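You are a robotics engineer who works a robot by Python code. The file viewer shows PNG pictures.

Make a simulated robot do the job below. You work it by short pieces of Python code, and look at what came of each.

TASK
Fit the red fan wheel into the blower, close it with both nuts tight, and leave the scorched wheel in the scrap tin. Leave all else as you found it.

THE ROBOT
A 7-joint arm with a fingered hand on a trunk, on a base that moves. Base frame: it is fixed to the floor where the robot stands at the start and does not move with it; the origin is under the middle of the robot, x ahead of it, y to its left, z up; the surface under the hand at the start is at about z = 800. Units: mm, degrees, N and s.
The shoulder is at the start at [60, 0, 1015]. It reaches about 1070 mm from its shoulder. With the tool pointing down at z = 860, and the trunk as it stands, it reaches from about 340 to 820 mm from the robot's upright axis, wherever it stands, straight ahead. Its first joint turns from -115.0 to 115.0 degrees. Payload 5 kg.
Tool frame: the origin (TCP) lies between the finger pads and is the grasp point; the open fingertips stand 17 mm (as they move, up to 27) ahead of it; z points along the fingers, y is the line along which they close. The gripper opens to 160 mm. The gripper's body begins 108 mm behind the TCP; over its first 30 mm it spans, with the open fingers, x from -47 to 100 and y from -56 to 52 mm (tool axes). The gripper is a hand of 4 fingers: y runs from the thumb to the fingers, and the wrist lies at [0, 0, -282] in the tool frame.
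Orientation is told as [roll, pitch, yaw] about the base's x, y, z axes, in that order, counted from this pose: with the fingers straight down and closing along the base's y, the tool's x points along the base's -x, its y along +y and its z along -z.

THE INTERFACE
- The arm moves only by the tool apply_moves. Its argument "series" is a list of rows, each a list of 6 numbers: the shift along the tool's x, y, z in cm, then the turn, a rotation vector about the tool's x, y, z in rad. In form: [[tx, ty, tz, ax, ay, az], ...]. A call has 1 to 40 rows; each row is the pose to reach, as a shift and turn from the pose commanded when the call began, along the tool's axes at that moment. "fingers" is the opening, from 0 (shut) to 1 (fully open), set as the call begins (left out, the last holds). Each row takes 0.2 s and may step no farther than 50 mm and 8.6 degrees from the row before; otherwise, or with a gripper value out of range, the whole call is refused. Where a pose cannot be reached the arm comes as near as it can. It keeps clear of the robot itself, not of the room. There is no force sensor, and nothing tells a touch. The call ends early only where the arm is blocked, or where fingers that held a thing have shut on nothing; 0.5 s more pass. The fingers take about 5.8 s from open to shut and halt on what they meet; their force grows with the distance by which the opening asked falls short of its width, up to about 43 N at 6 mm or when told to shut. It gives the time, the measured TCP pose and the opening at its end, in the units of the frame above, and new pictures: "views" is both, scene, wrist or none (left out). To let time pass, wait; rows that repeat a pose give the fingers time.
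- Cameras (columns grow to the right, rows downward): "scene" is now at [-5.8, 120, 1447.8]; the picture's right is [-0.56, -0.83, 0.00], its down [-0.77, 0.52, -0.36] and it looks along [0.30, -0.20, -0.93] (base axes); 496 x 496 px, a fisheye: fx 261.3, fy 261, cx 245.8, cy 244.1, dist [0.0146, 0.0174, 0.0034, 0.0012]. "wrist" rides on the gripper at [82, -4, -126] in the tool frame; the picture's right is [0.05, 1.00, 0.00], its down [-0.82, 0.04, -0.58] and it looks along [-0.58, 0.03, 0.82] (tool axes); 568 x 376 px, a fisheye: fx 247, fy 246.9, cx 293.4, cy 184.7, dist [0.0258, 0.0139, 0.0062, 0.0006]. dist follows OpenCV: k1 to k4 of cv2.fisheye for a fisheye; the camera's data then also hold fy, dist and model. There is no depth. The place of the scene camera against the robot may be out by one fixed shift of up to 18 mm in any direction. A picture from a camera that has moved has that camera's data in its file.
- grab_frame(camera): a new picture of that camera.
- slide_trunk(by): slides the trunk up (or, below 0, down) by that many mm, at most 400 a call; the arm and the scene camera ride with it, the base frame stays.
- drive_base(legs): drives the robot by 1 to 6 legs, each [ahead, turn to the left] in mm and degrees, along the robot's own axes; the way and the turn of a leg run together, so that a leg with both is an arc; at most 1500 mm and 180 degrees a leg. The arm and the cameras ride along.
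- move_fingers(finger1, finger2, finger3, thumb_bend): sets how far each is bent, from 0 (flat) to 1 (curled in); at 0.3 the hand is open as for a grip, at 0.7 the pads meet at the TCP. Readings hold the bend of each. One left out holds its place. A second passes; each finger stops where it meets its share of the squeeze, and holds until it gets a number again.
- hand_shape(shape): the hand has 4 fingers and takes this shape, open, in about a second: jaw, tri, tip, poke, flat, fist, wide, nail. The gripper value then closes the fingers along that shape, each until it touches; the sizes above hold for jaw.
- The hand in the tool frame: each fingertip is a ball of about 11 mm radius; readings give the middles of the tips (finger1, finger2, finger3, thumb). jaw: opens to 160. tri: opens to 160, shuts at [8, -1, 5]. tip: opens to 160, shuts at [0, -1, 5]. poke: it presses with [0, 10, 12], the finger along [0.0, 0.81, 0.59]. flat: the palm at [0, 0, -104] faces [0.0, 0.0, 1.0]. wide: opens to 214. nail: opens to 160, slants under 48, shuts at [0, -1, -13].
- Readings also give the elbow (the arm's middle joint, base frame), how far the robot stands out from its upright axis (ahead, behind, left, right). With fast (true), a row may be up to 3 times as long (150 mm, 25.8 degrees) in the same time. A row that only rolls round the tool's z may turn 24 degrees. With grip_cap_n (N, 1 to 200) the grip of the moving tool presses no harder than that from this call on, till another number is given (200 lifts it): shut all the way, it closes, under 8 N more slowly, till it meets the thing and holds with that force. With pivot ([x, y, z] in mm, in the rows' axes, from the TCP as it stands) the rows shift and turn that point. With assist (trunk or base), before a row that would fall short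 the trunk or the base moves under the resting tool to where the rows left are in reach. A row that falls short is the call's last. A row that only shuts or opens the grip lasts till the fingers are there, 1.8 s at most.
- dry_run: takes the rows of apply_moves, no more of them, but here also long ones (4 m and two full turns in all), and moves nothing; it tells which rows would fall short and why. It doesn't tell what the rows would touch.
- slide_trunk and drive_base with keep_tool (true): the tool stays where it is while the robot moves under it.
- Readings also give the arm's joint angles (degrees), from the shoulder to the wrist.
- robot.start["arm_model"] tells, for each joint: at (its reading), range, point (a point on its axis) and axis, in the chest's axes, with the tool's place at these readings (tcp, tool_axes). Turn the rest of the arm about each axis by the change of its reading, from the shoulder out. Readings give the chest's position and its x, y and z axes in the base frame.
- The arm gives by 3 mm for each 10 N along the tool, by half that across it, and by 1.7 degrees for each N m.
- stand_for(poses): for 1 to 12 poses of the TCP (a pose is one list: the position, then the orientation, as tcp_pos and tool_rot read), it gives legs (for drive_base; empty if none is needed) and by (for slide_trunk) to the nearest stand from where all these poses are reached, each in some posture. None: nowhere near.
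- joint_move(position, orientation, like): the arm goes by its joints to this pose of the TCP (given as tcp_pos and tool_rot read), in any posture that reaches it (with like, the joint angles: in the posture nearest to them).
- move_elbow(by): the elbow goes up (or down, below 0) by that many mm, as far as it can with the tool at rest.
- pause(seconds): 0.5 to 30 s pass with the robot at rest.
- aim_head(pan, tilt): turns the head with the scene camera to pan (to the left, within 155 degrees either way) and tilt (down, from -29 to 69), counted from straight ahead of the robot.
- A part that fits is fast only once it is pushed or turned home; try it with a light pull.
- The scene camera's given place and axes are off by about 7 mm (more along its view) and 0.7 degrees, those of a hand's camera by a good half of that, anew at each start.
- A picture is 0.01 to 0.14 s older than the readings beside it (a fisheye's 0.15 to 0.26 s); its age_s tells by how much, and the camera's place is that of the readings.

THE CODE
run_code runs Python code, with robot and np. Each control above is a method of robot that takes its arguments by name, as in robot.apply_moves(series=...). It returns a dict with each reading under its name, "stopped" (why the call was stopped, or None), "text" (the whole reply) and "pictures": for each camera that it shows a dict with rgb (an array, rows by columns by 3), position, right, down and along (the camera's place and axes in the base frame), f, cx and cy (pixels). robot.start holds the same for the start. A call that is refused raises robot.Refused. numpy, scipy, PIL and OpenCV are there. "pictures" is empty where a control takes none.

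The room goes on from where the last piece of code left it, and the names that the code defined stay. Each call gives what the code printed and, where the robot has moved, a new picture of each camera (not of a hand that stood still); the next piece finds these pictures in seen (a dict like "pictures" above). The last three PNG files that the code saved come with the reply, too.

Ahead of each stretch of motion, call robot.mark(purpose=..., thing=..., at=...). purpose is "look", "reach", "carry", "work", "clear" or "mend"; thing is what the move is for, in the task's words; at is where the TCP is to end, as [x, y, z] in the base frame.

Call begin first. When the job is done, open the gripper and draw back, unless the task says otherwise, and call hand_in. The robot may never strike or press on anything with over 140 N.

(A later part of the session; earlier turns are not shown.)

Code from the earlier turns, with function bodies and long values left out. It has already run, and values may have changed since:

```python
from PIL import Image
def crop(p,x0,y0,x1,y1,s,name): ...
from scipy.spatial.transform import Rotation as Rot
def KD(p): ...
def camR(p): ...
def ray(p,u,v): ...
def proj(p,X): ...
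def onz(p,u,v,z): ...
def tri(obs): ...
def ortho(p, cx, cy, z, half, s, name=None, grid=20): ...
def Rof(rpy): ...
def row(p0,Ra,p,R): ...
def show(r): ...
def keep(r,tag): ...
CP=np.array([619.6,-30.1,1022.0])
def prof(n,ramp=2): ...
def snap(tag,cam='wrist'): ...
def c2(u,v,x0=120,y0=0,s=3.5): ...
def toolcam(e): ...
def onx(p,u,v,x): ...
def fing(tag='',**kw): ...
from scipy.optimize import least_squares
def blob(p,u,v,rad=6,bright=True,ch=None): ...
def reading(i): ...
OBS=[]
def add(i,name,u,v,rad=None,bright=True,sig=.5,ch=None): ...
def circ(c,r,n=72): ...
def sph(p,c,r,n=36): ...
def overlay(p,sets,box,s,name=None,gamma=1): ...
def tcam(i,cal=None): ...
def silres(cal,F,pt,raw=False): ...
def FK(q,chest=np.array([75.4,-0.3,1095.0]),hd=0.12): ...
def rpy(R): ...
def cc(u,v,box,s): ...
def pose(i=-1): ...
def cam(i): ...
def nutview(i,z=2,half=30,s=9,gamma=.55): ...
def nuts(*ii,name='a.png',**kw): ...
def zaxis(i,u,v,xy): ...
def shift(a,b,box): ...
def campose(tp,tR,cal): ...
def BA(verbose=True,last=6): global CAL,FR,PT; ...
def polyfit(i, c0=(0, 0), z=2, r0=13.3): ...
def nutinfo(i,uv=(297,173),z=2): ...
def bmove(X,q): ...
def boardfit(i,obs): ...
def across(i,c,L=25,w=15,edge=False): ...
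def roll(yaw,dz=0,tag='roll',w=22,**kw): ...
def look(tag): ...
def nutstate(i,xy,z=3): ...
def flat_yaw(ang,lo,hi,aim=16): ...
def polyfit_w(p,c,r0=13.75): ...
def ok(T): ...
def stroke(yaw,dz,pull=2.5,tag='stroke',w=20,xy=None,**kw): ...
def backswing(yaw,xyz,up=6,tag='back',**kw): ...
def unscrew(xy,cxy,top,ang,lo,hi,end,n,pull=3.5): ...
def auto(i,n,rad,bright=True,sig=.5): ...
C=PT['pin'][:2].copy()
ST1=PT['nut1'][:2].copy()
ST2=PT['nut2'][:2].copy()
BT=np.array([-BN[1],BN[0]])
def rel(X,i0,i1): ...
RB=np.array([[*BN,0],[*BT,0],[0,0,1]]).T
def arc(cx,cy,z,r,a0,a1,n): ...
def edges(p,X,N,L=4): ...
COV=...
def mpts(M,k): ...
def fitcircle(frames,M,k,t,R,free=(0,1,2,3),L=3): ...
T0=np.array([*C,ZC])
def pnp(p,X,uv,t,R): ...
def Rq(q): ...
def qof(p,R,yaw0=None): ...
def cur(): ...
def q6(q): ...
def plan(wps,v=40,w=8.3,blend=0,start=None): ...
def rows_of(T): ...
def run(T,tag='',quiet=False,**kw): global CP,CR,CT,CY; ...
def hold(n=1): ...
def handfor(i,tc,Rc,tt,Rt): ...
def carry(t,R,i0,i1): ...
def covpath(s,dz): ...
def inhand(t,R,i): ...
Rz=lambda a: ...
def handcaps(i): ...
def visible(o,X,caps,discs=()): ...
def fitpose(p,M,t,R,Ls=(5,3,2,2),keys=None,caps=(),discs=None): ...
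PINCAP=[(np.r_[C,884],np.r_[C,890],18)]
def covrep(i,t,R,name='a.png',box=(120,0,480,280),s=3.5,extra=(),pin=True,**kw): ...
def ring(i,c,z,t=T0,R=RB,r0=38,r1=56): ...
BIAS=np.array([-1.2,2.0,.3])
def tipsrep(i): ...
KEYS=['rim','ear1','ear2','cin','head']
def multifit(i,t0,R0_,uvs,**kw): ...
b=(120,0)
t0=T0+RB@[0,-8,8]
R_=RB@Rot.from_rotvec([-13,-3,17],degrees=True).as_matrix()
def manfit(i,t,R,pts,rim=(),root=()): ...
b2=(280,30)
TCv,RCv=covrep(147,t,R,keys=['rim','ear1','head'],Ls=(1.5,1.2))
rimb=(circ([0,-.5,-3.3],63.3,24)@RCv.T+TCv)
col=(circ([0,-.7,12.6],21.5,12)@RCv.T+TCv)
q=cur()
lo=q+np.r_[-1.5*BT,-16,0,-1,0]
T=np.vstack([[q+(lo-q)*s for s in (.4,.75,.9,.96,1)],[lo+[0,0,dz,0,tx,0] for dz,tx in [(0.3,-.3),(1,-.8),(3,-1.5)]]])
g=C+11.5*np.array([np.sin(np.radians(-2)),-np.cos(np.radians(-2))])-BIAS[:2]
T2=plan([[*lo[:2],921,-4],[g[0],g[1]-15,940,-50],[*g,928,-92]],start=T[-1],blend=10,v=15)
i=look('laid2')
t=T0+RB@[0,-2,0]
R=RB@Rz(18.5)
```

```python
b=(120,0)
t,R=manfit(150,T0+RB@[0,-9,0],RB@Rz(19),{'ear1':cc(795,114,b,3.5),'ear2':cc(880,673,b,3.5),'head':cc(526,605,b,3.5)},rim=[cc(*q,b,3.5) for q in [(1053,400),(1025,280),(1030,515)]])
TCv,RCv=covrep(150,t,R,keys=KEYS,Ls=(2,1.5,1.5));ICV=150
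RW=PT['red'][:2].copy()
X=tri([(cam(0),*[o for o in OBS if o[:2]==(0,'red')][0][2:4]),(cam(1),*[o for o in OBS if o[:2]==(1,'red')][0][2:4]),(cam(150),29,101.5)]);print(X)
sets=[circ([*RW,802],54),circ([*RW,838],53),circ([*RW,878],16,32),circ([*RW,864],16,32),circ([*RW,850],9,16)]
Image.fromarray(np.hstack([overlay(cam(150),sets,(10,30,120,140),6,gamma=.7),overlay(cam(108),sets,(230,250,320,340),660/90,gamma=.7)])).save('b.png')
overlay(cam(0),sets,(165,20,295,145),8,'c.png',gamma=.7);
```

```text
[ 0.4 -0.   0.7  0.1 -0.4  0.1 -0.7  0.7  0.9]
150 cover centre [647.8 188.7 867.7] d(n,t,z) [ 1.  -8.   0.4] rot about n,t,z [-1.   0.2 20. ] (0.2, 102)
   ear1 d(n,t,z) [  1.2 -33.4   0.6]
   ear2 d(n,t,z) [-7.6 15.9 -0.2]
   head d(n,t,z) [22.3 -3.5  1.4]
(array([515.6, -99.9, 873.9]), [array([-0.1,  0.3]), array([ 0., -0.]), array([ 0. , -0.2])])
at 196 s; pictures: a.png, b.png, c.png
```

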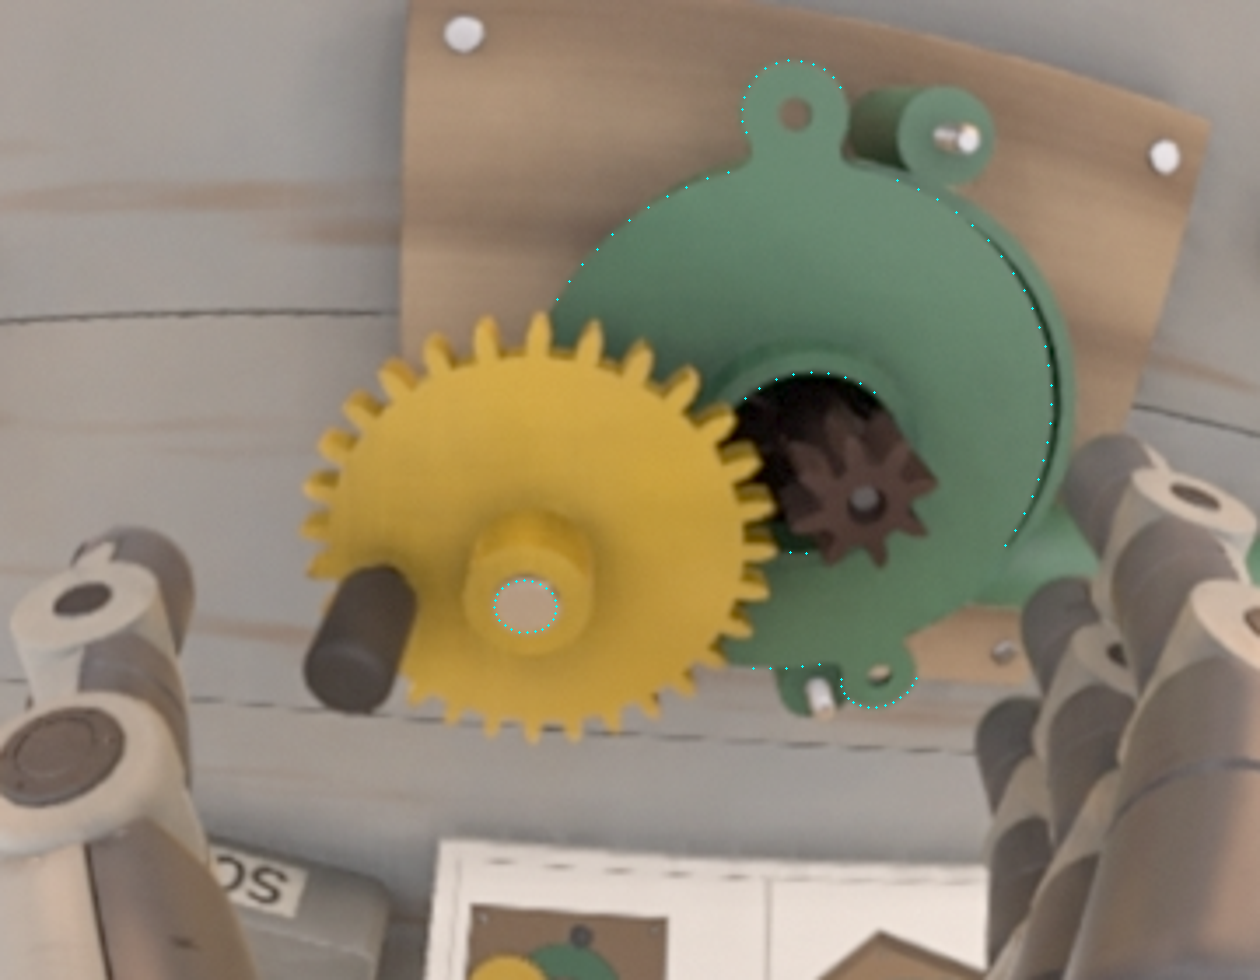

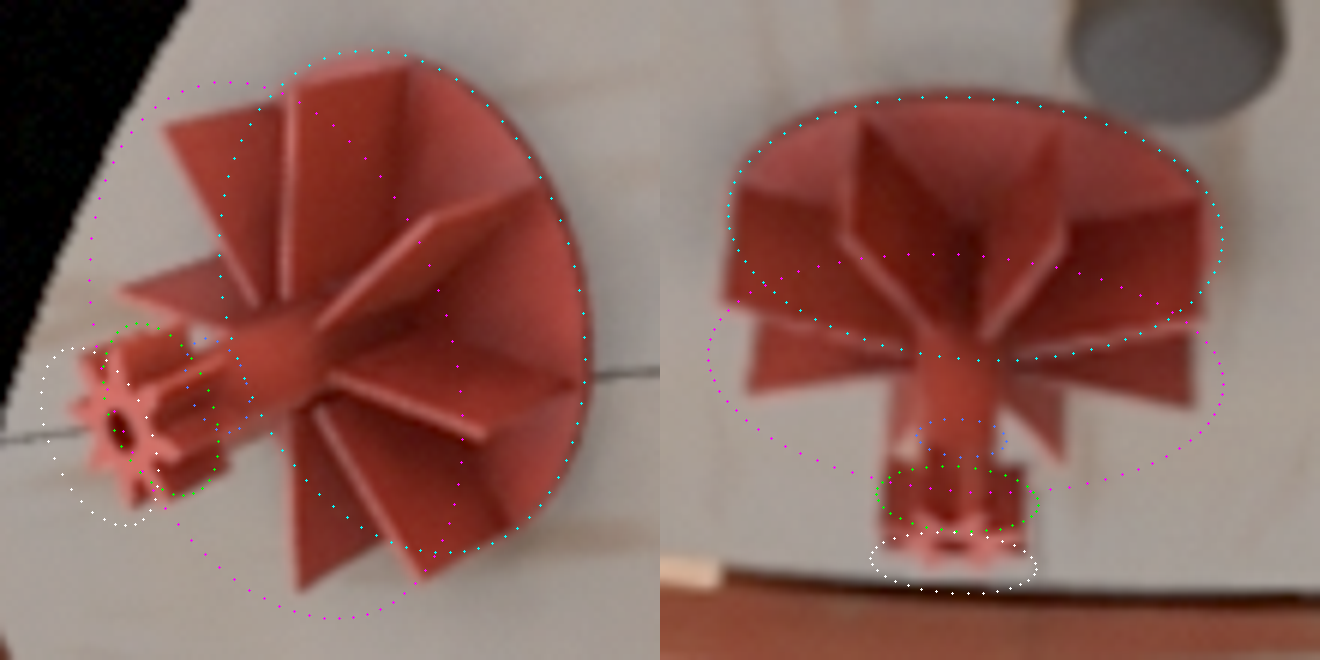

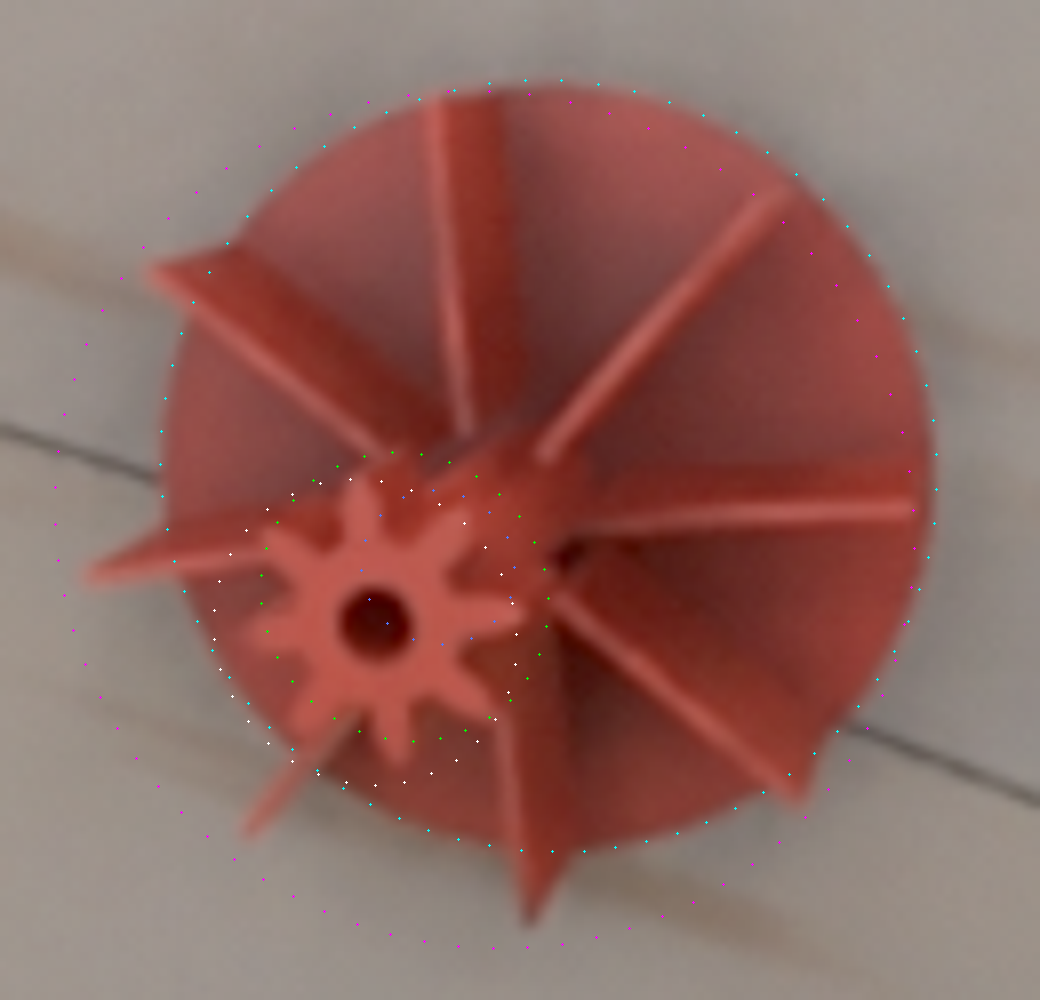

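```python
BIAS=np.array([-.5,1.5,.3])
def notchpose(t,R,dz=0):
    Rh=R@RB.T@Rof([0,0,-110.5]);return qof(t+R@np.array([0,-11.8,.7+16.8+dz])-BIAS,Rh,-100)
qa=notchpose(TCv,RCv,24);print(qa)
robot.mark(purpose='reach',thing='blower cover',at=notchpose(TCv,RCv)[:3].tolist())
T=plan([[qa[0],qa[1]-10,948,-55],qa+[0,0,15,3,0,0],qa],blend=10,v=15)
run(ok(T),'above notch',fingers=0.66)
fing('preshape',finger1=0.56,finger2=0.54,finger3=0.445,thumb_bend=0.54)
i=look('above notch');print(reading(i)['fingertips'])
TCv,RCv=covrep(i,TCv,RCv,keys=KEYS,Ls=(3,2,1.5),box=(150,30,450,320),s=3.8);ICV=i
def tipsrep(i):
    p,Rh=pose(i)
    for k,f in enumerate(reading(i)['fingertips']):
        g=RCv.T@(p+Rh@f-TCv);print('  tip',k,'cover frame',g,'r collar',round(np.hypot(g[0],g[1]+.7),1),'r gear',round(np.hypot(g[0],g[1]+61.9),1))
tipsrep(i);print('studs in cover frame',RCv.T@(np.r_[ST1,870]-TCv),RCv.T@(np.r_[ST2,870]-TCv))
```

```text
[648.4 176.1 909.  -90.5  -0.9   0.3]
151 above notch cmd [648.4 176.1 909.  -90.5  -0.9   0.3] | None [647.7, 176.2, 909.3] [-0.6, -0.9, -90.7] w 103.4 [[29.8, 62.8, 5.7], [0.4, 63.4, 6.7], [-29.2, 62.8, 4.8], [-0.1, -65.9, 4.5]] j7 16.4
152 preshape | None [647.7, 176.4, 909.6] [-0.5, -0.9, -90.6] w 74.9 [0.55, 0.54, 0.44, 0.54] [[30.3, 40.2, 7.0], [0.3, 43.5, 7.1], [-29.2, 62.8, 4.8], [0.4, -45.4, 4.6]]
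154 above notch
 pose [647.4 176.8 909.9] [-0.55, -0.87, -90.59] -cmd [-1.1  0.7  0.9]
[[30.1, 39.0, 6.7], [0.3, 43.5, 7.1], [-29.2, 62.8, 4.8], [0.4, -45.4, 4.6]]
154 cover centre [648.4 189.4 867.4] d(n,t,z) [ 1.4 -7.1  0.1] rot about n,t,z [-1.3 -0.1 19.9] (0.11, 91)
   ear1 d(n,t,z) [  1.6 -32.5  -0.1]
   ear2 d(n,t,z) [-7.2 16.7 -0.3]
   head d(n,t,z) [22.4 -2.5  1.5]
  tip 0 cover frame [37.9 16.6 35.4] r collar 41.7 r gear 87.1
  tip 1 cover frame [ 42.4 -13.2  34.8] r collar 44.2 r gear 64.5
  tip 2 cover frame [ 61.7 -42.8  36.7] r collar 74.7 r gear 64.6
  tip 3 cover frame [-46.5 -13.1  38. ] r collar 48.1 r gear 67.4
studs in cover frame [-63.1  44.1   3.5] [74.4 -5.6  2.6]
at 201 s; pictures: scene, wrist, a.png
```

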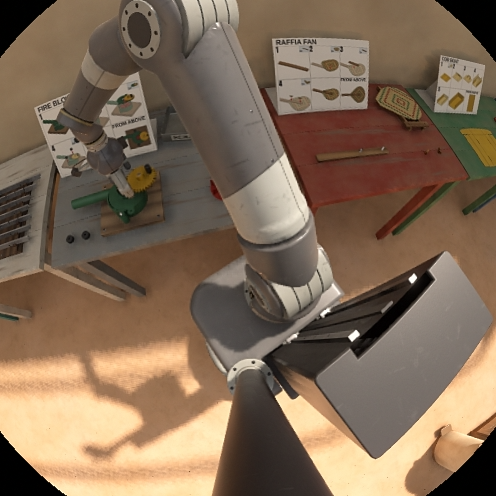

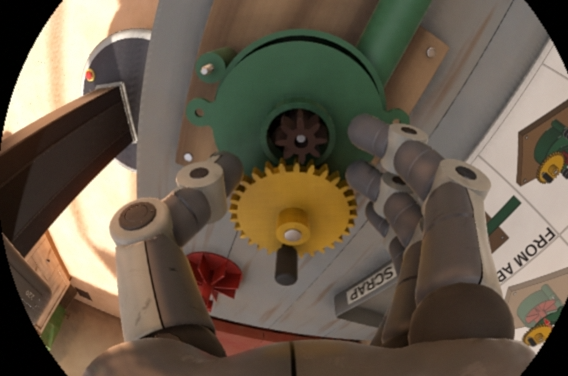

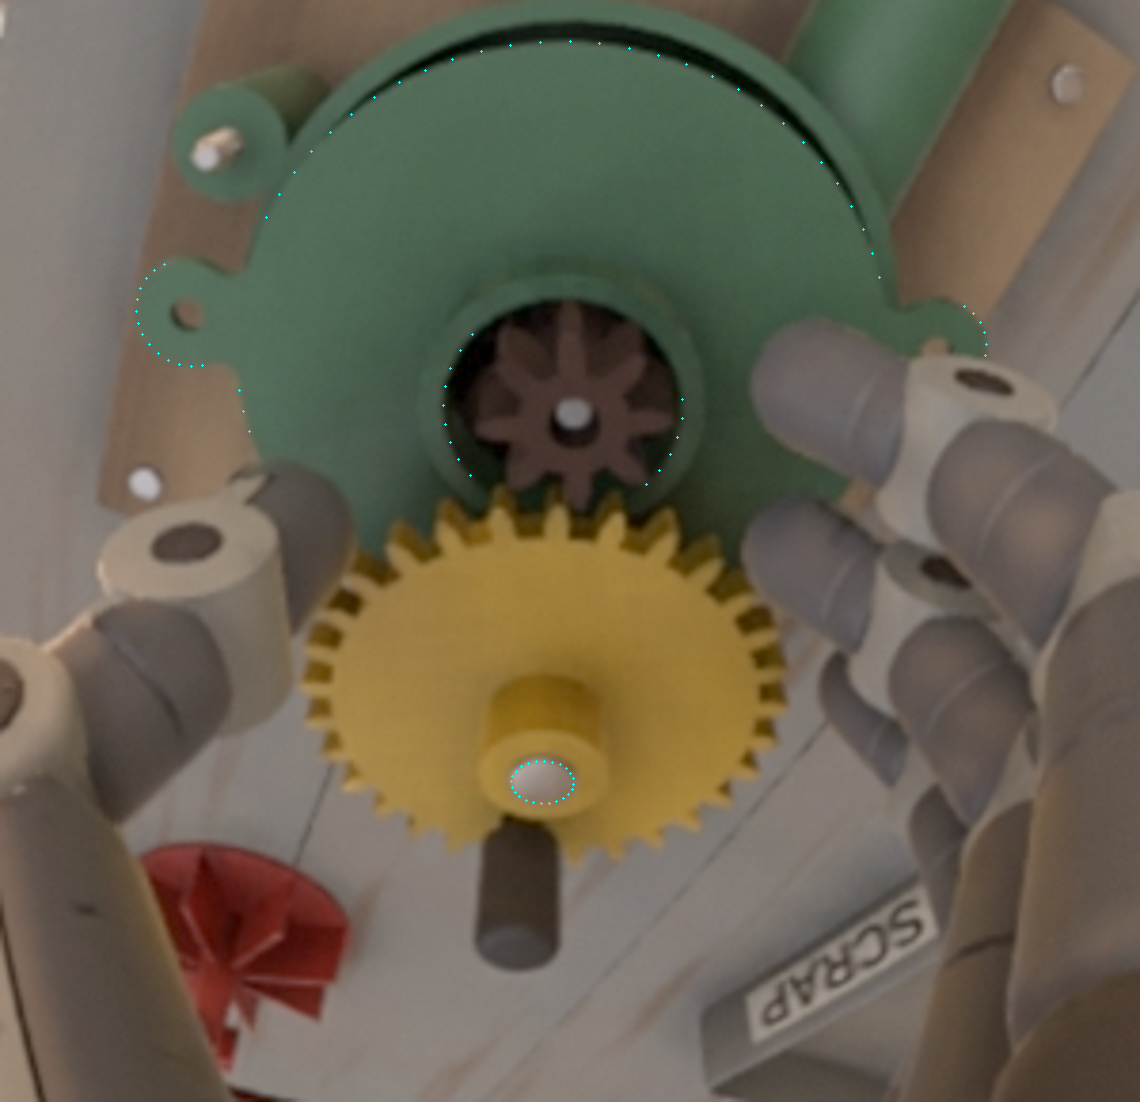

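```python
run(plan([cur()+[1.0,1.0,-25.8,0,0,0]],v=10),'in notch',grip_cap_n=22)
print(pose()[0]-CP)
fing('grip notch',finger1=0.63,finger2=0.625,finger3=0.52,thumb_bend=0.615)
i=look('notch gripped');print(reading(i)['fingertips'])
CB=dict(keys=KEYS,box=(150,30,450,320),s=3.8)
TCv,RCv=covrep(i,TCv,RCv,Ls=(6,4,2,1.5),**CB);ICV=i;tipsrep(i);print(inhand(TCv,RCv,i))
```

```text
155 in notch cmd [649.4 177.1 883.2 -90.5  -0.9   0.3] | None [648.5, 179.7, 886.6] [0.0, -0.7, -90.7] w 73.2 [[30.1, 37.9, 5.6], [-0.6, 41.7, 5.8], [-29.2, 62.8, 4.8], [0.4, -45.4, 4.6]] j7 18.6
[-0.2  1.4  2. ]
156 grip notch | None [648.5, 180.8, 886.9] [-0.2, -0.4, -90.1] w 54.7 [0.59, 0.57, 0.51, 0.62] [[30.2, 33.0, 7.4], [-0.2, 36.7, 7.3], [-30.1, 48.5, 6.6], [-0.1, -28.5, 5.0]]
158 notch gripped
 pose [651.2 180.1 886.4] [-0.05, -0.46, -89.92] -cmd [1.8 3.  3.1]
[[30.0, 30.5, 5.8], [-0.1, 35.1, 7.4], [-29.4, 46.2, 7.0], [-0.6, -34.1, 4.0]]
158 cover centre [650.3 190.  866.7] d(n,t,z) [ 2.9 -6.  -0.6] rot about n,t,z [-3.7  0.3 20. ] (0.25, 48)
   ear1 d(n,t,z) [  3.1 -31.4  -0.2]
   ear2 d(n,t,z) [-5.8 17.9 -2.6]
   head d(n,t,z) [23.9  0.7  3.2]
  tip 0 cover frame [31.  19.5 15.4] r collar 37.0 r gear 87.1
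  tip 1 cover frame [ 36.  -10.5  12.2] r collar 37.3 r gear 62.8
  tip 2 cover frame [ 47.4 -39.6  11.2] r collar 61.3 r gear 52.3
  tip 3 cover frame [-33.3 -11.8  14.5] r collar 35.1 r gear 60.1
(array([10.1, -0.9, 19.6]), array([ 0.9, -3.1,  0.6]))
at 203 s; pictures: scene, wrist, a.png
```

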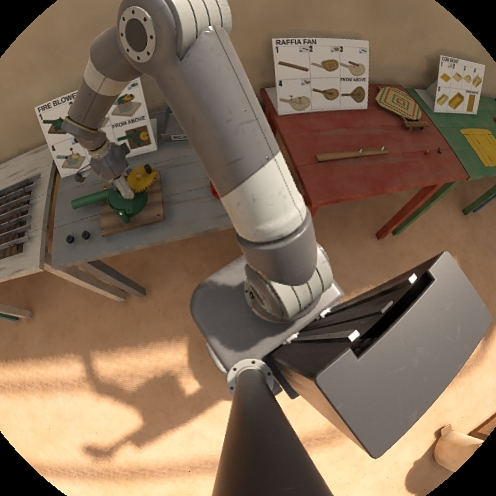

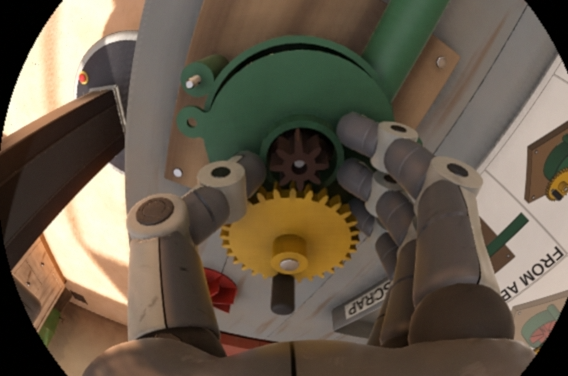

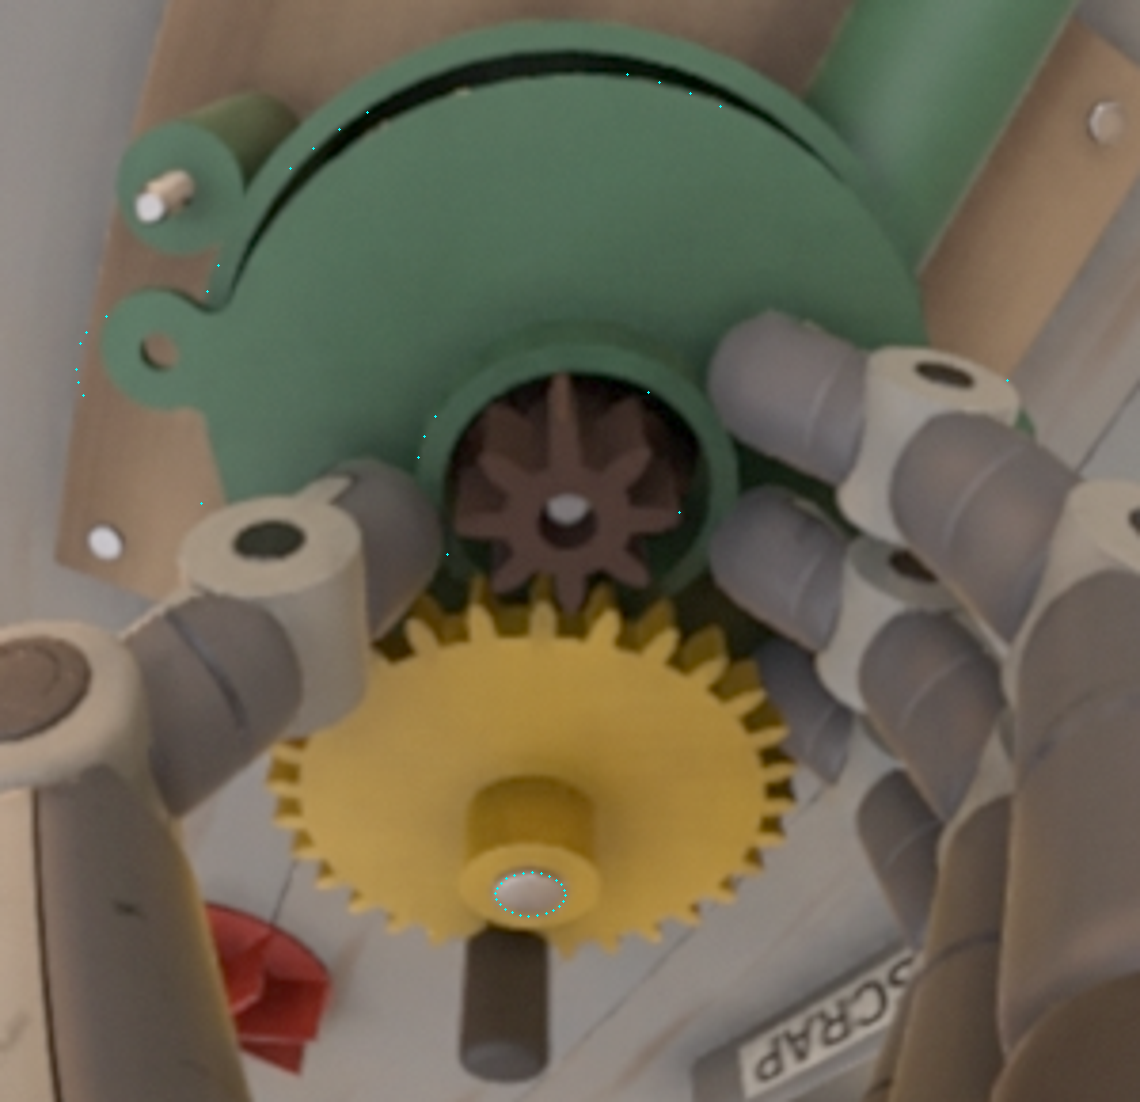

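```python
def robustcov(i,t,R,sp=(3,3,2,2.5,2.5,2.5),n=40,pin=True,**kw):
    p=cam(i);rng=np.random.default_rng(0);X0=np.vstack([mpts(COV,k)[0] for k in KEYS]);Tn0=np.vstack([mpts(COV,k)[1] for k in KEYS])
    v=visible(p['position'],X0@R.T+t,handcaps(i)+(PINCAP if pin else []),[(R@np.array([0,-62,z])+t,R[:,2],52) for z in (19,27)]);X=X0[v];Tn=Tn0[v]
    best=(-1,)
    for k in range(n):
        d=rng.normal(size=6)*sp*(k>0);tt=t+d[:3];RR=Rot.from_rotvec(d[3:],degrees=True).as_matrix()@R
        try:
            for L in (4,2.5,1.5,1.5):
                e,nn,g=edges(p,X@RR.T+tt,(0,Tn@RR.T),L)
                s=least_squares(lambda d:(((proj(p,X@(Rot.from_rotvec(d[3:],degrees=True).as_matrix()@RR).T+tt+d[:3])-e)*nn).sum(1))[g],np.zeros(6),loss='cauchy',f_scale=.6,max_nfev=8)
                tt=tt+s.x[:3];RR=Rot.from_rotvec(s.x[3:],degrees=True).as_matrix()@RR
        except Exception: continue
        sc=np.exp(-(s.fun/.5)**2).sum()
        if sc>best[0]: best=(sc,tt,RR)
    print('score',round(best[0],1),'of',len(X))
    return covrep(i,best[1],best[2],Ls=(1.5,),pin=pin,**{**CB,**kw})
b=(150,30)
t,R=manfit(158,TCv,RCv,{'ear1':cc(159,350,b,3.8),'cin':cc(577,482,b,3.8),'head':cc(530,893,b,3.8)},rim=[cc(*q,b,3.8) for q in [(580,72),(350,140),(780,130),(915,290),(260,245)]])
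TCv,RCv=robustcov(158,t,R,sp=(1,1,1,1,1,1),n=15);tipsrep(158);print(inhand(TCv,RCv,158))
```

```text
[ 0.5 -0.2 -0.3  0.6  0.3  0.1 -0.6  0.1 -0.2  0.5 -0.5]
score 61.2 of 84
158 cover centre [654.8 189.3 867.7] d(n,t,z) [ 7.3 -5.   0.4] rot about n,t,z [-0.7 -0.4 16.5] (0.2, 82)
   ear1 d(n,t,z) [  6.9 -26.   -0.2]
   ear2 d(n,t,z) [ 0.8 15.   0.6]
   head d(n,t,z) [24.6 -2.   1.2]
  tip 0 cover frame [25.5 22.4 12.8] r collar 34.4 r gear 88.1
  tip 1 cover frame [32.2 -7.3 11. ] r collar 32.9 r gear 63.4
  tip 2 cover frame [ 45.4 -35.7  11.2] r collar 57.3 r gear 52.4
  tip 3 cover frame [-36.8 -12.7  14.8] r collar 38.7 r gear 61.4
(array([ 9.4,  3.6, 18.7]), array([-0.3, -0.3,  4.1]))
at 203 s; pictures: a.png
```

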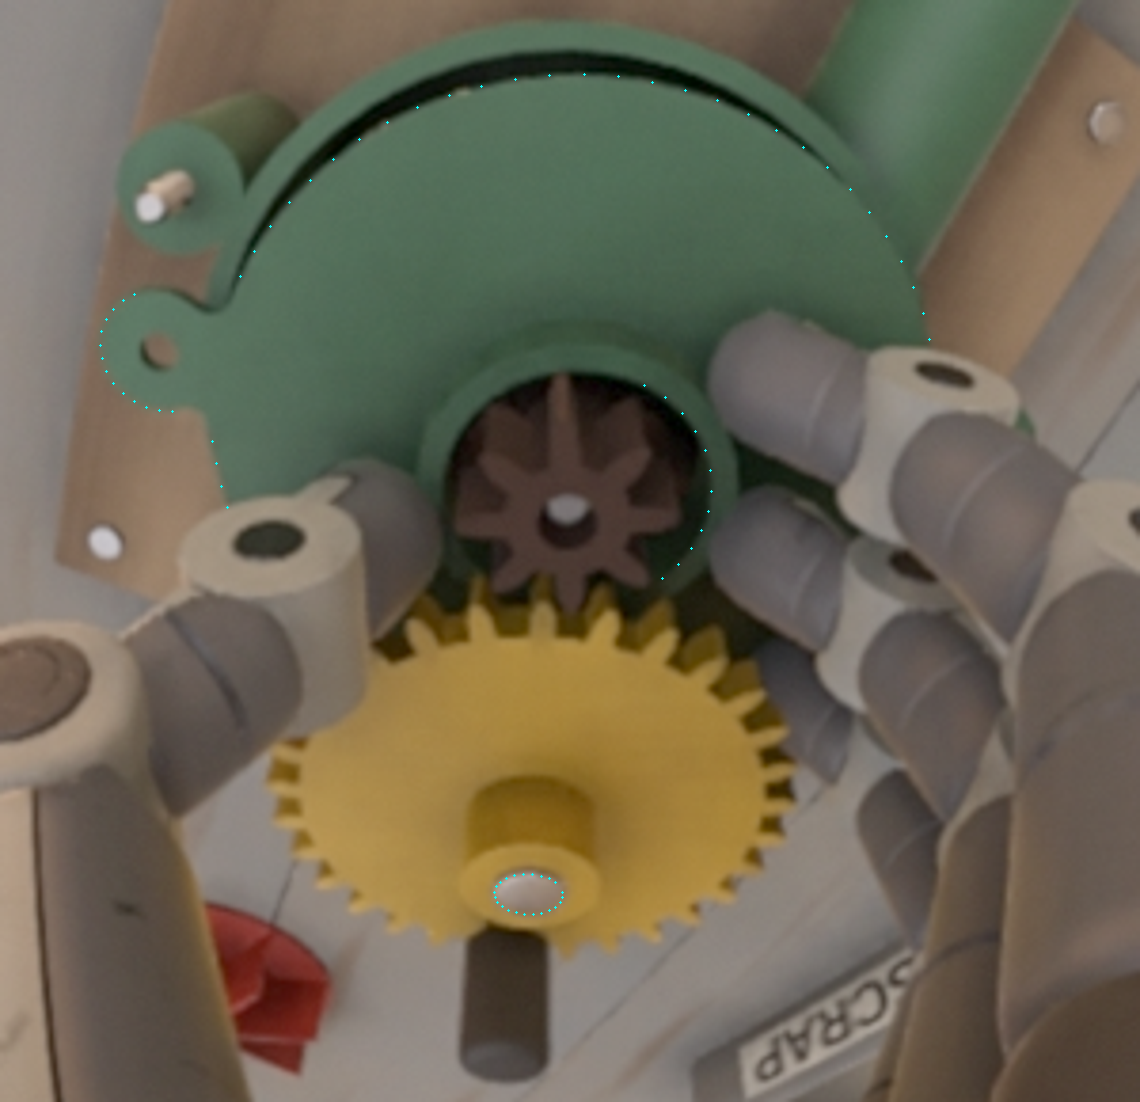

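```python
robot.mark(purpose='carry',thing='blower cover',at=[649,186,897])
q=cur()
T=[q+[dx,dy,dz,0,tx,0] for dx,dy,dz,tx in [(1.5,2,3,0),(1.5,3,6,.3),(0.5,6,7.5,.6),(0,8,10,.9),(0,8.5,13,.9)]]
run(T,'lift cover')
i=look('lift4');print(reading(i)['fingertips'])
TCv,RCv=robustcov(i,*carry(TCv,RCv,158,i));ICV=i;tipsrep(i);print(inhand(TCv,RCv,i))
```

```text
159 lift cover cmd [649.4 185.6 896.2 -90.5  -0.    0.3] | None [647.8, 186.7, 896.0] [-0.4, 0.4, -90.2] w 50.4 [[30.1, 26.4, 8.6], [-0.2, 34.1, 6.3], [-30.3, 42.4, 6.5], [-0.1, -30.3, 2.6]] j7 17.1
161 lift4
 pose [648.5 187.3 896.4] [-0.41, 0.2, -90.16] -cmd [-0.9  1.7  0.1]
[[30.1, 26.4, 8.6], [0.4, 33.0, 5.8], [-29.8, 42.0, 5.9], [0.7, -32.3, 3.5]]
score 29.8 of 93
161 cover centre [644.6 195.1 871.9] d(n,t,z) [-4.2 -3.1  4.6] rot about n,t,z [-4.  -4.2 18.4] (0.31, 52)
   ear1 d(n,t,z) [ -4.2 -26.6  -0.8]
   ear2 d(n,t,z) [-12.   19.1   7.9]
   head d(n,t,z) [11.6  2.7  9.3]
  tip 0 cover frame [30.4 22.  15.8] r collar 38.0 r gear 89.3
  tip 1 cover frame [38.1 -7.5 15.6] r collar 38.7 r gear 66.4
  tip 2 cover frame [ 48.1 -37.3  12.4] r collar 60.4 r gear 54.0
  tip 3 cover frame [-26.8  -9.9  22.2] r collar 28.4 r gear 58.5
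(array([ 7.8, -3.7, 24.5]), array([-3.8, -4.8,  2. ]))
at 206 s; pictures: scene, wrist, a.png
```

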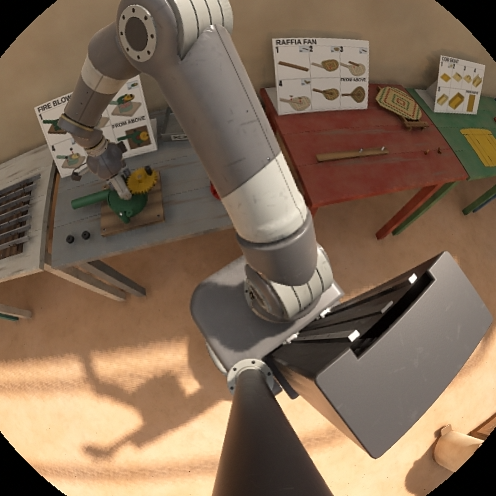

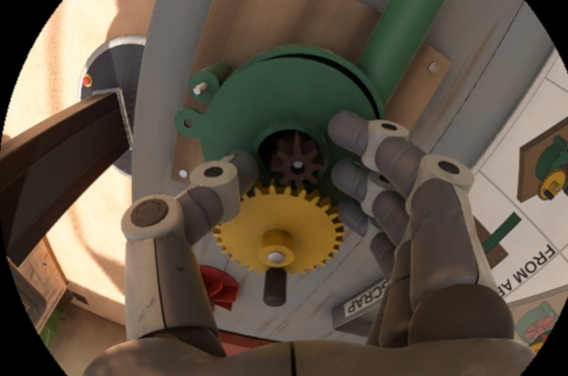

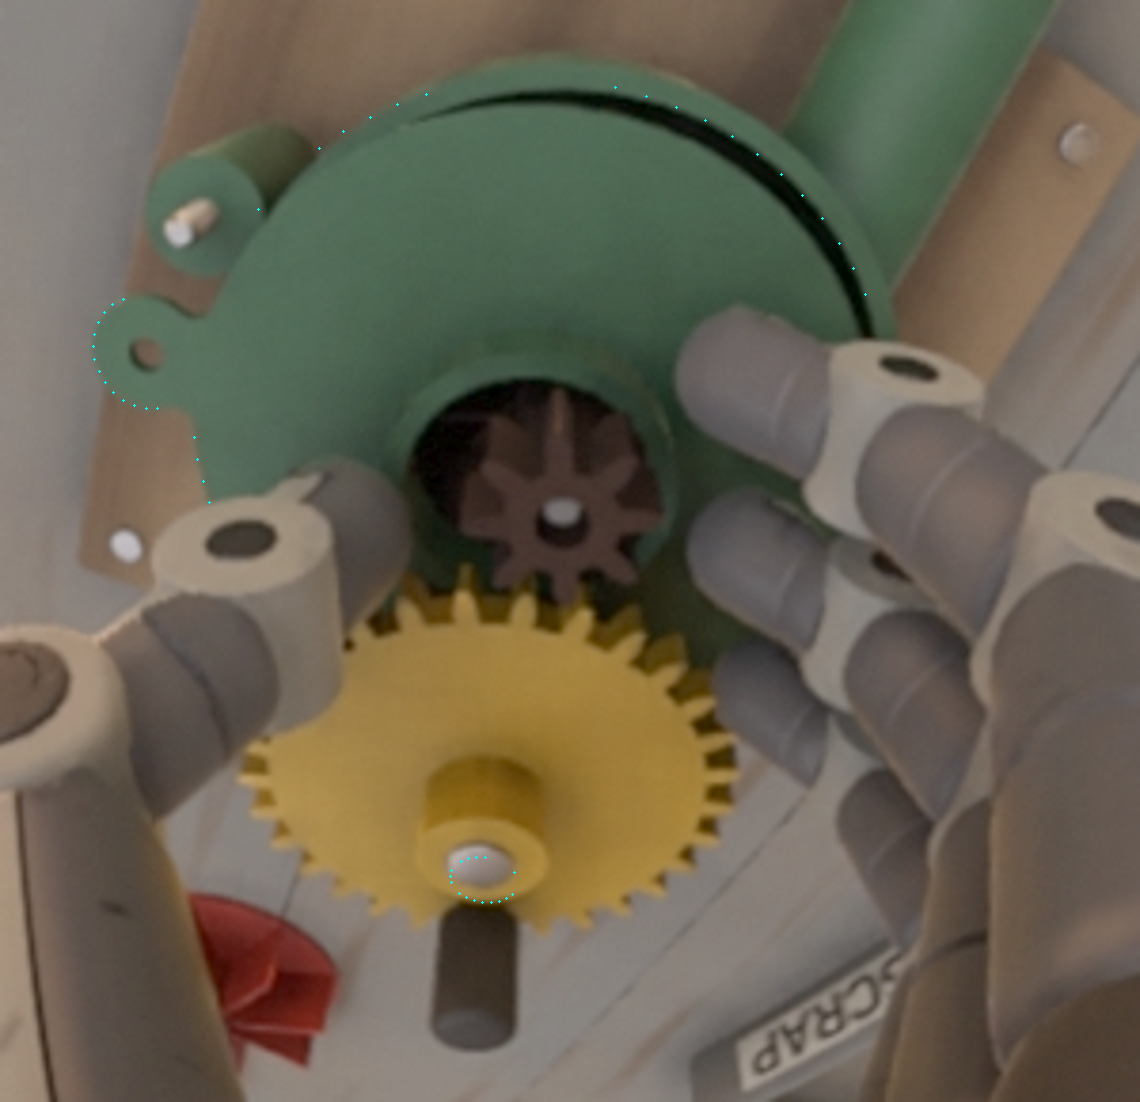

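```python
robot.mark(purpose='mend',thing='blower cover',at=[652,160,950])
q=cur()
T=np.vstack([[q+[0,-2,dz,0,0,0] for dz in (-3,-5,-6,-6,-5,-3)],plan([q+[0,-2,25,0,0,0],[655,150,952,-70,-4,8]],start=q+[0,-2,-3,0,0,0],v=15,blend=10)])
run(ok(T),'release',fingers=0.68)
r=robot.hand_shape(shape='tri');keep(r,'tri');show(r)
i=look('released3')
t=T0+RB@[-4,-4,0.4];R=RB@Rz(17)
overlay(cam(i),[mpts(COV,k)[0]@R.T+t for k in COV],(120,0,480,280),3.5,'a.png',gamma=.7);
```

```text
162 release cmd [655. 150. 952. -70.  -4.   8.] | None [654.3, 150.4, 951.6] [-8.8, -0.9, -69.8] w 108.1 [[29.5, 64.8, 6.0], [-0.7, 64.7, 6.1], [-30.3, 64.5, 6.1], [0.3, -66.2, 3.8]] j7 -14.0
{'stopped': None, 'time': 209.4, 'tcp_pos': [654.0, 150.9, 952.9], 'tool_rot': [-8.9, -1.0, -69.9], 'grip_width': 159.4, 'shape': 'tri', 'bend': [0.3, 0.3, 0.06, 0.31], 'fingertips': [[29.4, 89.6, 6.2], [0.2, 90.6, 5.7], [-29.6, 120.1, -10.9], [0.2, -91.4, 4.6]], 'joint angles': [2.7, 33.2, 26.8, 91.8, -39.2, 80.4, -14.0], 'robot x, y, heading': [76.6, 1.8, -0.1], 'chest position': [74.1, 0.3, 1095.2]}
165 released3
 pose [654.7 151.3 951.6] [-8.9, -1.0, -69.9] -cmd [-0.3  1.3 -0.4]
at 210 s; pictures: scene, wrist, a.png
```

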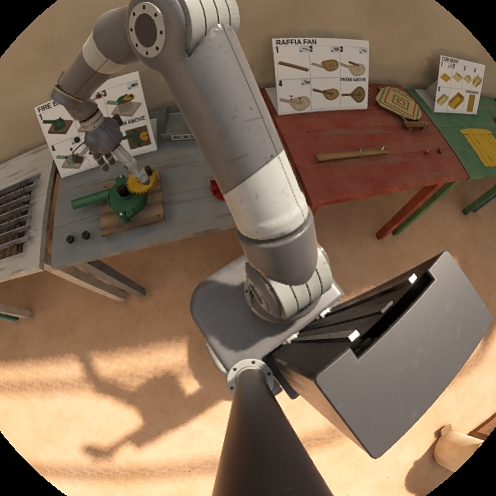

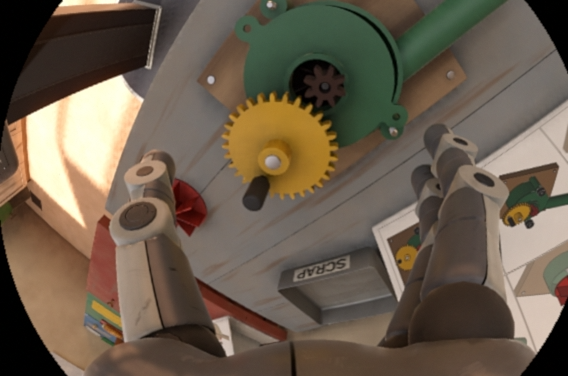

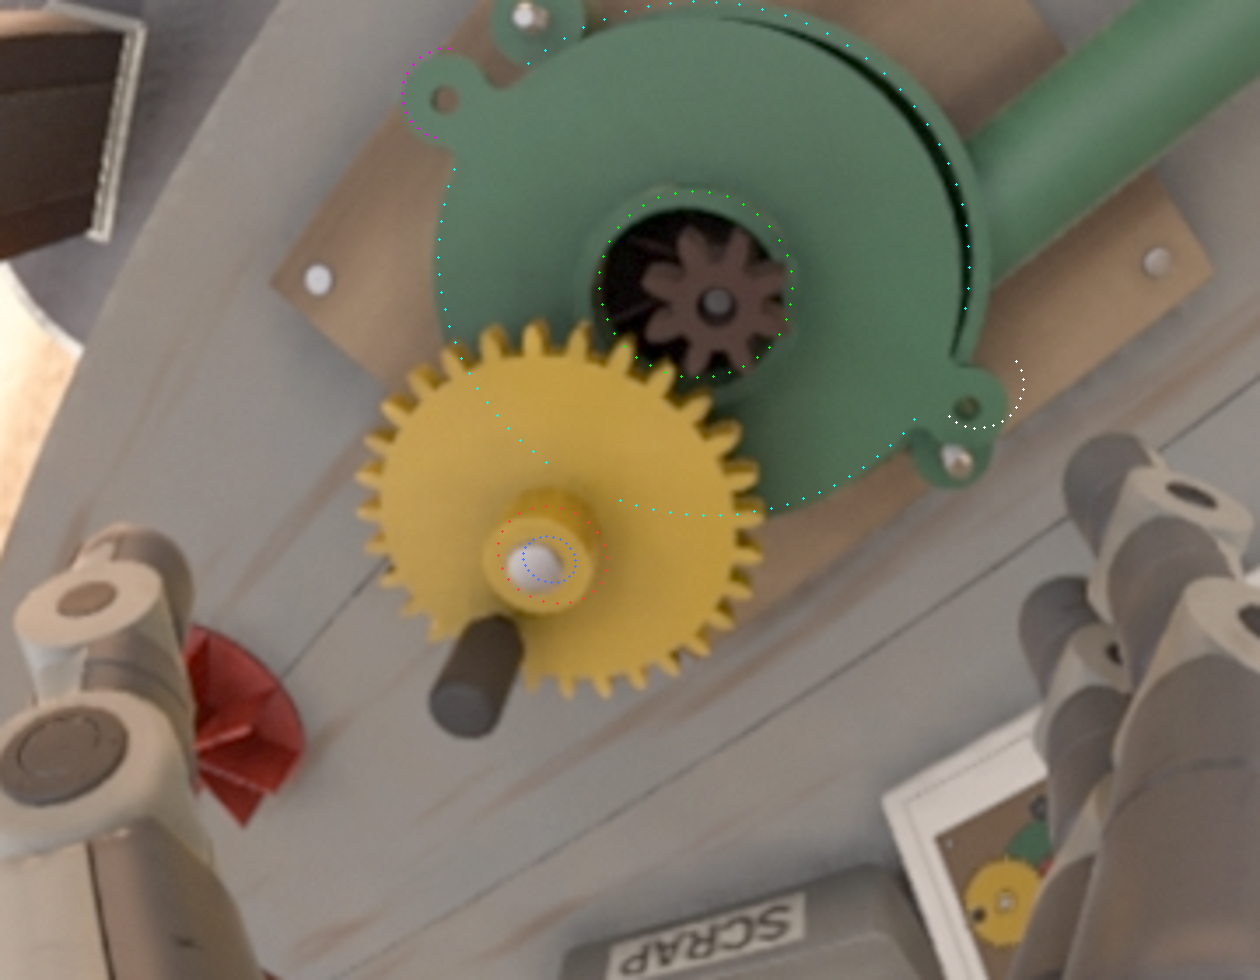

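```python
b=(120,0)
t,R=manfit(165,t,R,{'ear1':cc(444,100,b,3.5),'ear2':cc(967,407,b,3.5),'head':cc(533,568,b,3.5)},rim=[cc(*q,b,3.5) for q in [(960,240),(880,90),(780,32)]])
CB=dict(keys=KEYS,box=(120,0,480,280),s=3.5)
TCv,RCv=robustcov(165,t,R,sp=(.7,)*6,n=8);ICV=165
HND=RCv.T@(onz(cam(165),*cc(464,711,b,3.5),(TCv+RCv@[0,-95,60.6])[2])-TCv);print('handle',HND,np.degrees(np.arctan2(HND[0],-(HND[1]+61.9))))
def Tgrasp(phi=61,rollv=17.3,pitch=3,gx=5):
    a=np.radians(phi);yd=np.array([np.sin(a),np.cos(a),0]);xd=np.array([-np.cos(a),np.sin(a),0]);G0=np.array([0,-61.9,0])
    Rh=np.stack([xd,yd,[0,0,-1]],1)@Rot.from_rotvec([rollv,-pitch,0],degrees=True).as_matrix()
    th=G0-gx*xd-22.3*yd+[0,0,38.8]
    return th-Rh@np.array([0,-41.9,4.5]),Rh
def handcheck(tp,Rh,tips):
    for k,f in enumerate(tips):
        g=tp+Rh@np.array(f,float);print('  tip',k,g,'r collar',round(np.hypot(g[0],g[1]+.7),1),'r gear',round(np.hypot(g[0],g[1]+61.9),1),'to handle',round(np.hypot(*(g-HND)[:2]),1))
tp,Rh=Tgrasp();print(tp,'handle in tool',Rh.T@(HND-tp),Rh.T@(HND-[0,0,28]-tp))
print('closed');handcheck(tp,Rh,[[30,36.7,6.5],[0,42.3,6.5],[-30,124,-15],[0,-41.9,4.5]])
print('open');handcheck(tp,Rh,[[30,49,6.5],[0,49,6.5],[-30,96,4],[0,-51.4,4.5]])
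print('stud2',RCv.T@(np.r_[ST2,875.5]-TCv),'pin',RCv.T@(np.r_[C,890]-TCv))
BIAS=np.array([-.3,1.3,0.])
qg=qof(TCv+RCv@tp-BIAS,RCv@Rh);print(qg,cur())
```

```text
[-0.   0.   0.1  0.2  0.1 -0.1  0.3  0.1 -0.3]
score 89.0 of 115
165 cover centre [644.4 190.2 868. ] d(n,t,z) [-2.7 -7.8  0.7] rot about n,t,z [-0.1  0.2 15. ] (0.19, 113)
   ear1 d(n,t,z) [ -3.4 -26.9   1. ]
   ear2 d(n,t,z) [-8.4 10.4  0.4]
   head d(n,t,z) [13.5 -5.6  0.8]
handle [  1.1 -94.7  60.6] 1.9375116732859148
[ 19.1 -57.1  30.6] handle in tool [-25.4 -41.2 -17.2] [-23.9 -32.8   9.5]
closed
  tip 0 [ 33.7 -15.5  12. ] r collar 36.8 r gear 57.3 to handle 85.6
  tip 1 [ 53.1 -39.1  11.9] r collar 65.5 r gear 57.8 to handle 76.1
  tip 2 [141.4 -23.8   9.6] r collar 143.3 r gear 146.4 to handle 157.2
  tip 3 [-17.1 -77.1  38.8] r collar 78.3 r gear 22.9 to handle 25.3
open
  tip 0 [44.  -9.9  8.3] r collar 44.9 r gear 68.1 to handle 95.0
  tip 1 [ 58.7 -36.    9.9] r collar 68.5 r gear 64.2 to handle 82.2
  tip 2 [113.4 -40.2  -0.2] r collar 120.1 r gear 115.5 to handle 124.9
  tip 3 [-25.  -81.4  41.6] r collar 84.5 r gear 31.8 to handle 29.3
stud2 [78.7  0.5  7.8] pin [ 4.5  6.8 22. ]
[658.4 130.3 898.7 -66.5  -9.7  14.9] [655. 150. 952. -70.  -4.   8.]
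at 210 s; pictures: a.png
```

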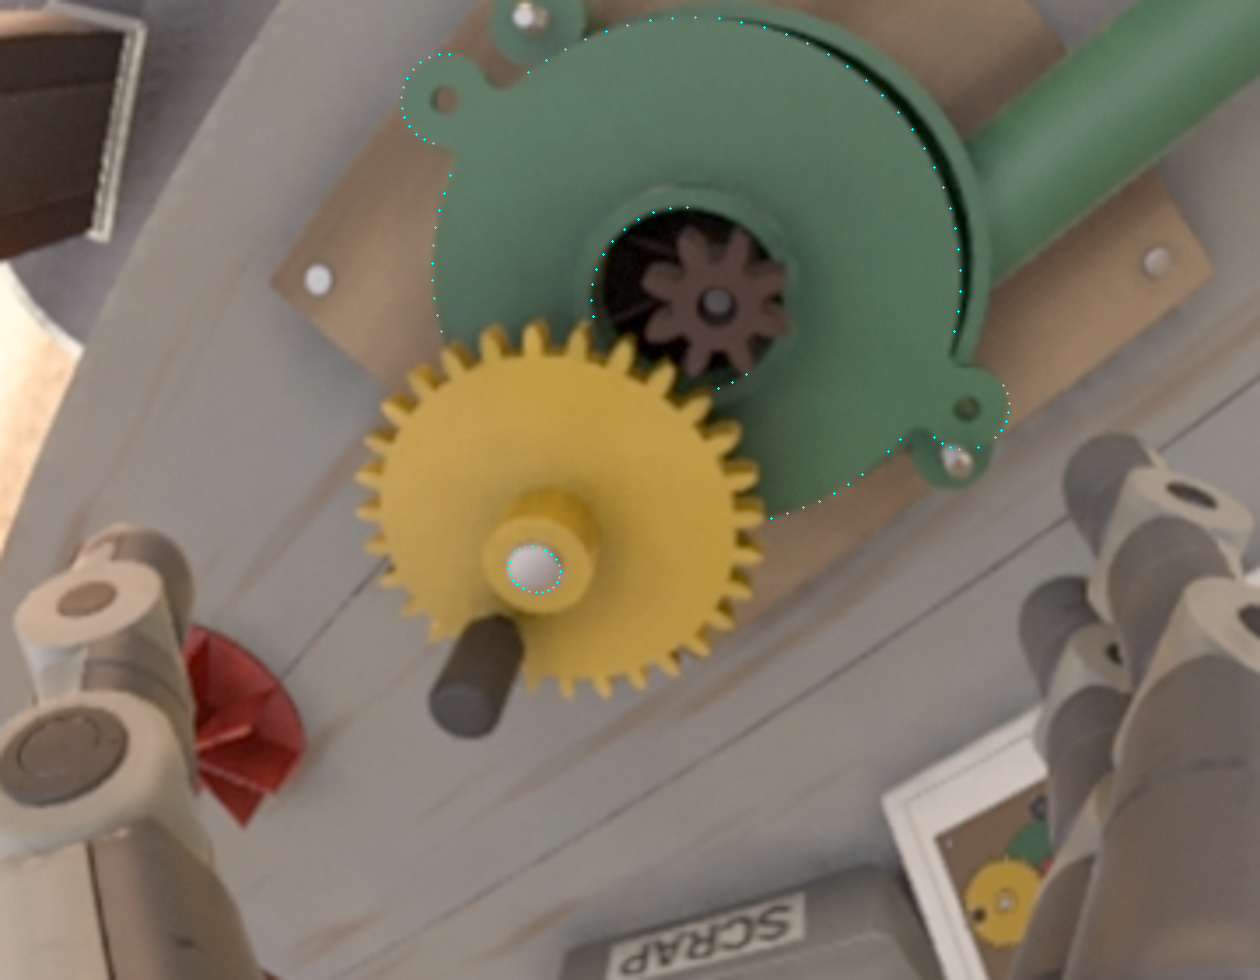

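```python
robot.mark(purpose='reach',thing='blower cover',at=qg[:3].tolist())
T=plan([qg+[0,0,32,0,0,0]],v=2.6)
run(ok(T),'above T',fingers=0.49)
i=look('above T');print(reading(i)['fingertips'])
CB=dict(keys=KEYS,box=(140,0,460,270),s=3.8)
TCv,RCv=robustcov(i,TCv,RCv,sp=(.7,)*6,n=6);ICV=i;tipsrep(i)
print('tcp in cover',RCv.T@(pose(i)[0]-TCv),'want',tp,'rot err',Rot.from_matrix(pose(i)[1]@(RCv@Rh).T).as_rotvec(degrees=True))
```

```text
166 above T cmd [658.4 130.3 930.7 -66.5  -9.7  14.9] | None [656.7, 131.9, 930.6] [-17.7, -3.1, -66.0] w 78.1 [[30.6, 49.6, 5.7], [-0.7, 49.9, 6.0], [-29.6, 121.8, -12.3], [-0.4, -51.7, 4.2]] j7 -21.8
168 above T
 pose [658.  131.1 930.8] [-17.72, -3.11, -66.05] -cmd [-0.3  0.9  0.1]
[[30.6, 49.6, 5.7], [-0.7, 49.9, 6.0], [-29.6, 121.8, -12.3], [-0.4, -51.7, 4.2]]
score 61.5 of 102
168 cover centre [644.6 189.7 867.6] d(n,t,z) [-2.4 -8.2  0.3] rot about n,t,z [ 0.3  0.2 14.8] (0.13, 77)
   ear1 d(n,t,z) [ -3.1 -27.    0.6]
   ear2 d(n,t,z) [-8.   9.8  0.1]
   head d(n,t,z) [13.7 -6.4 -0.1]
  tip 0 cover frame [44.1 -8.6 41.3] r collar 44.8 r gear 69.2
  tip 1 cover frame [ 59.7 -35.7  42.8] r collar 69.2 r gear 65.2
  tip 2 cover frame [138.5 -24.3  40.1] r collar 140.5 r gear 143.5
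  tip 3 cover frame [-25.  -81.3  75.4] r collar 84.4 r gear 31.7
tcp in cover [ 19.  -56.6  63.6] want [ 19.1 -57.1  30.6] rot err [-0.7  0.2  0.2]
at 213 s; pictures: scene, wrist, a.png
```

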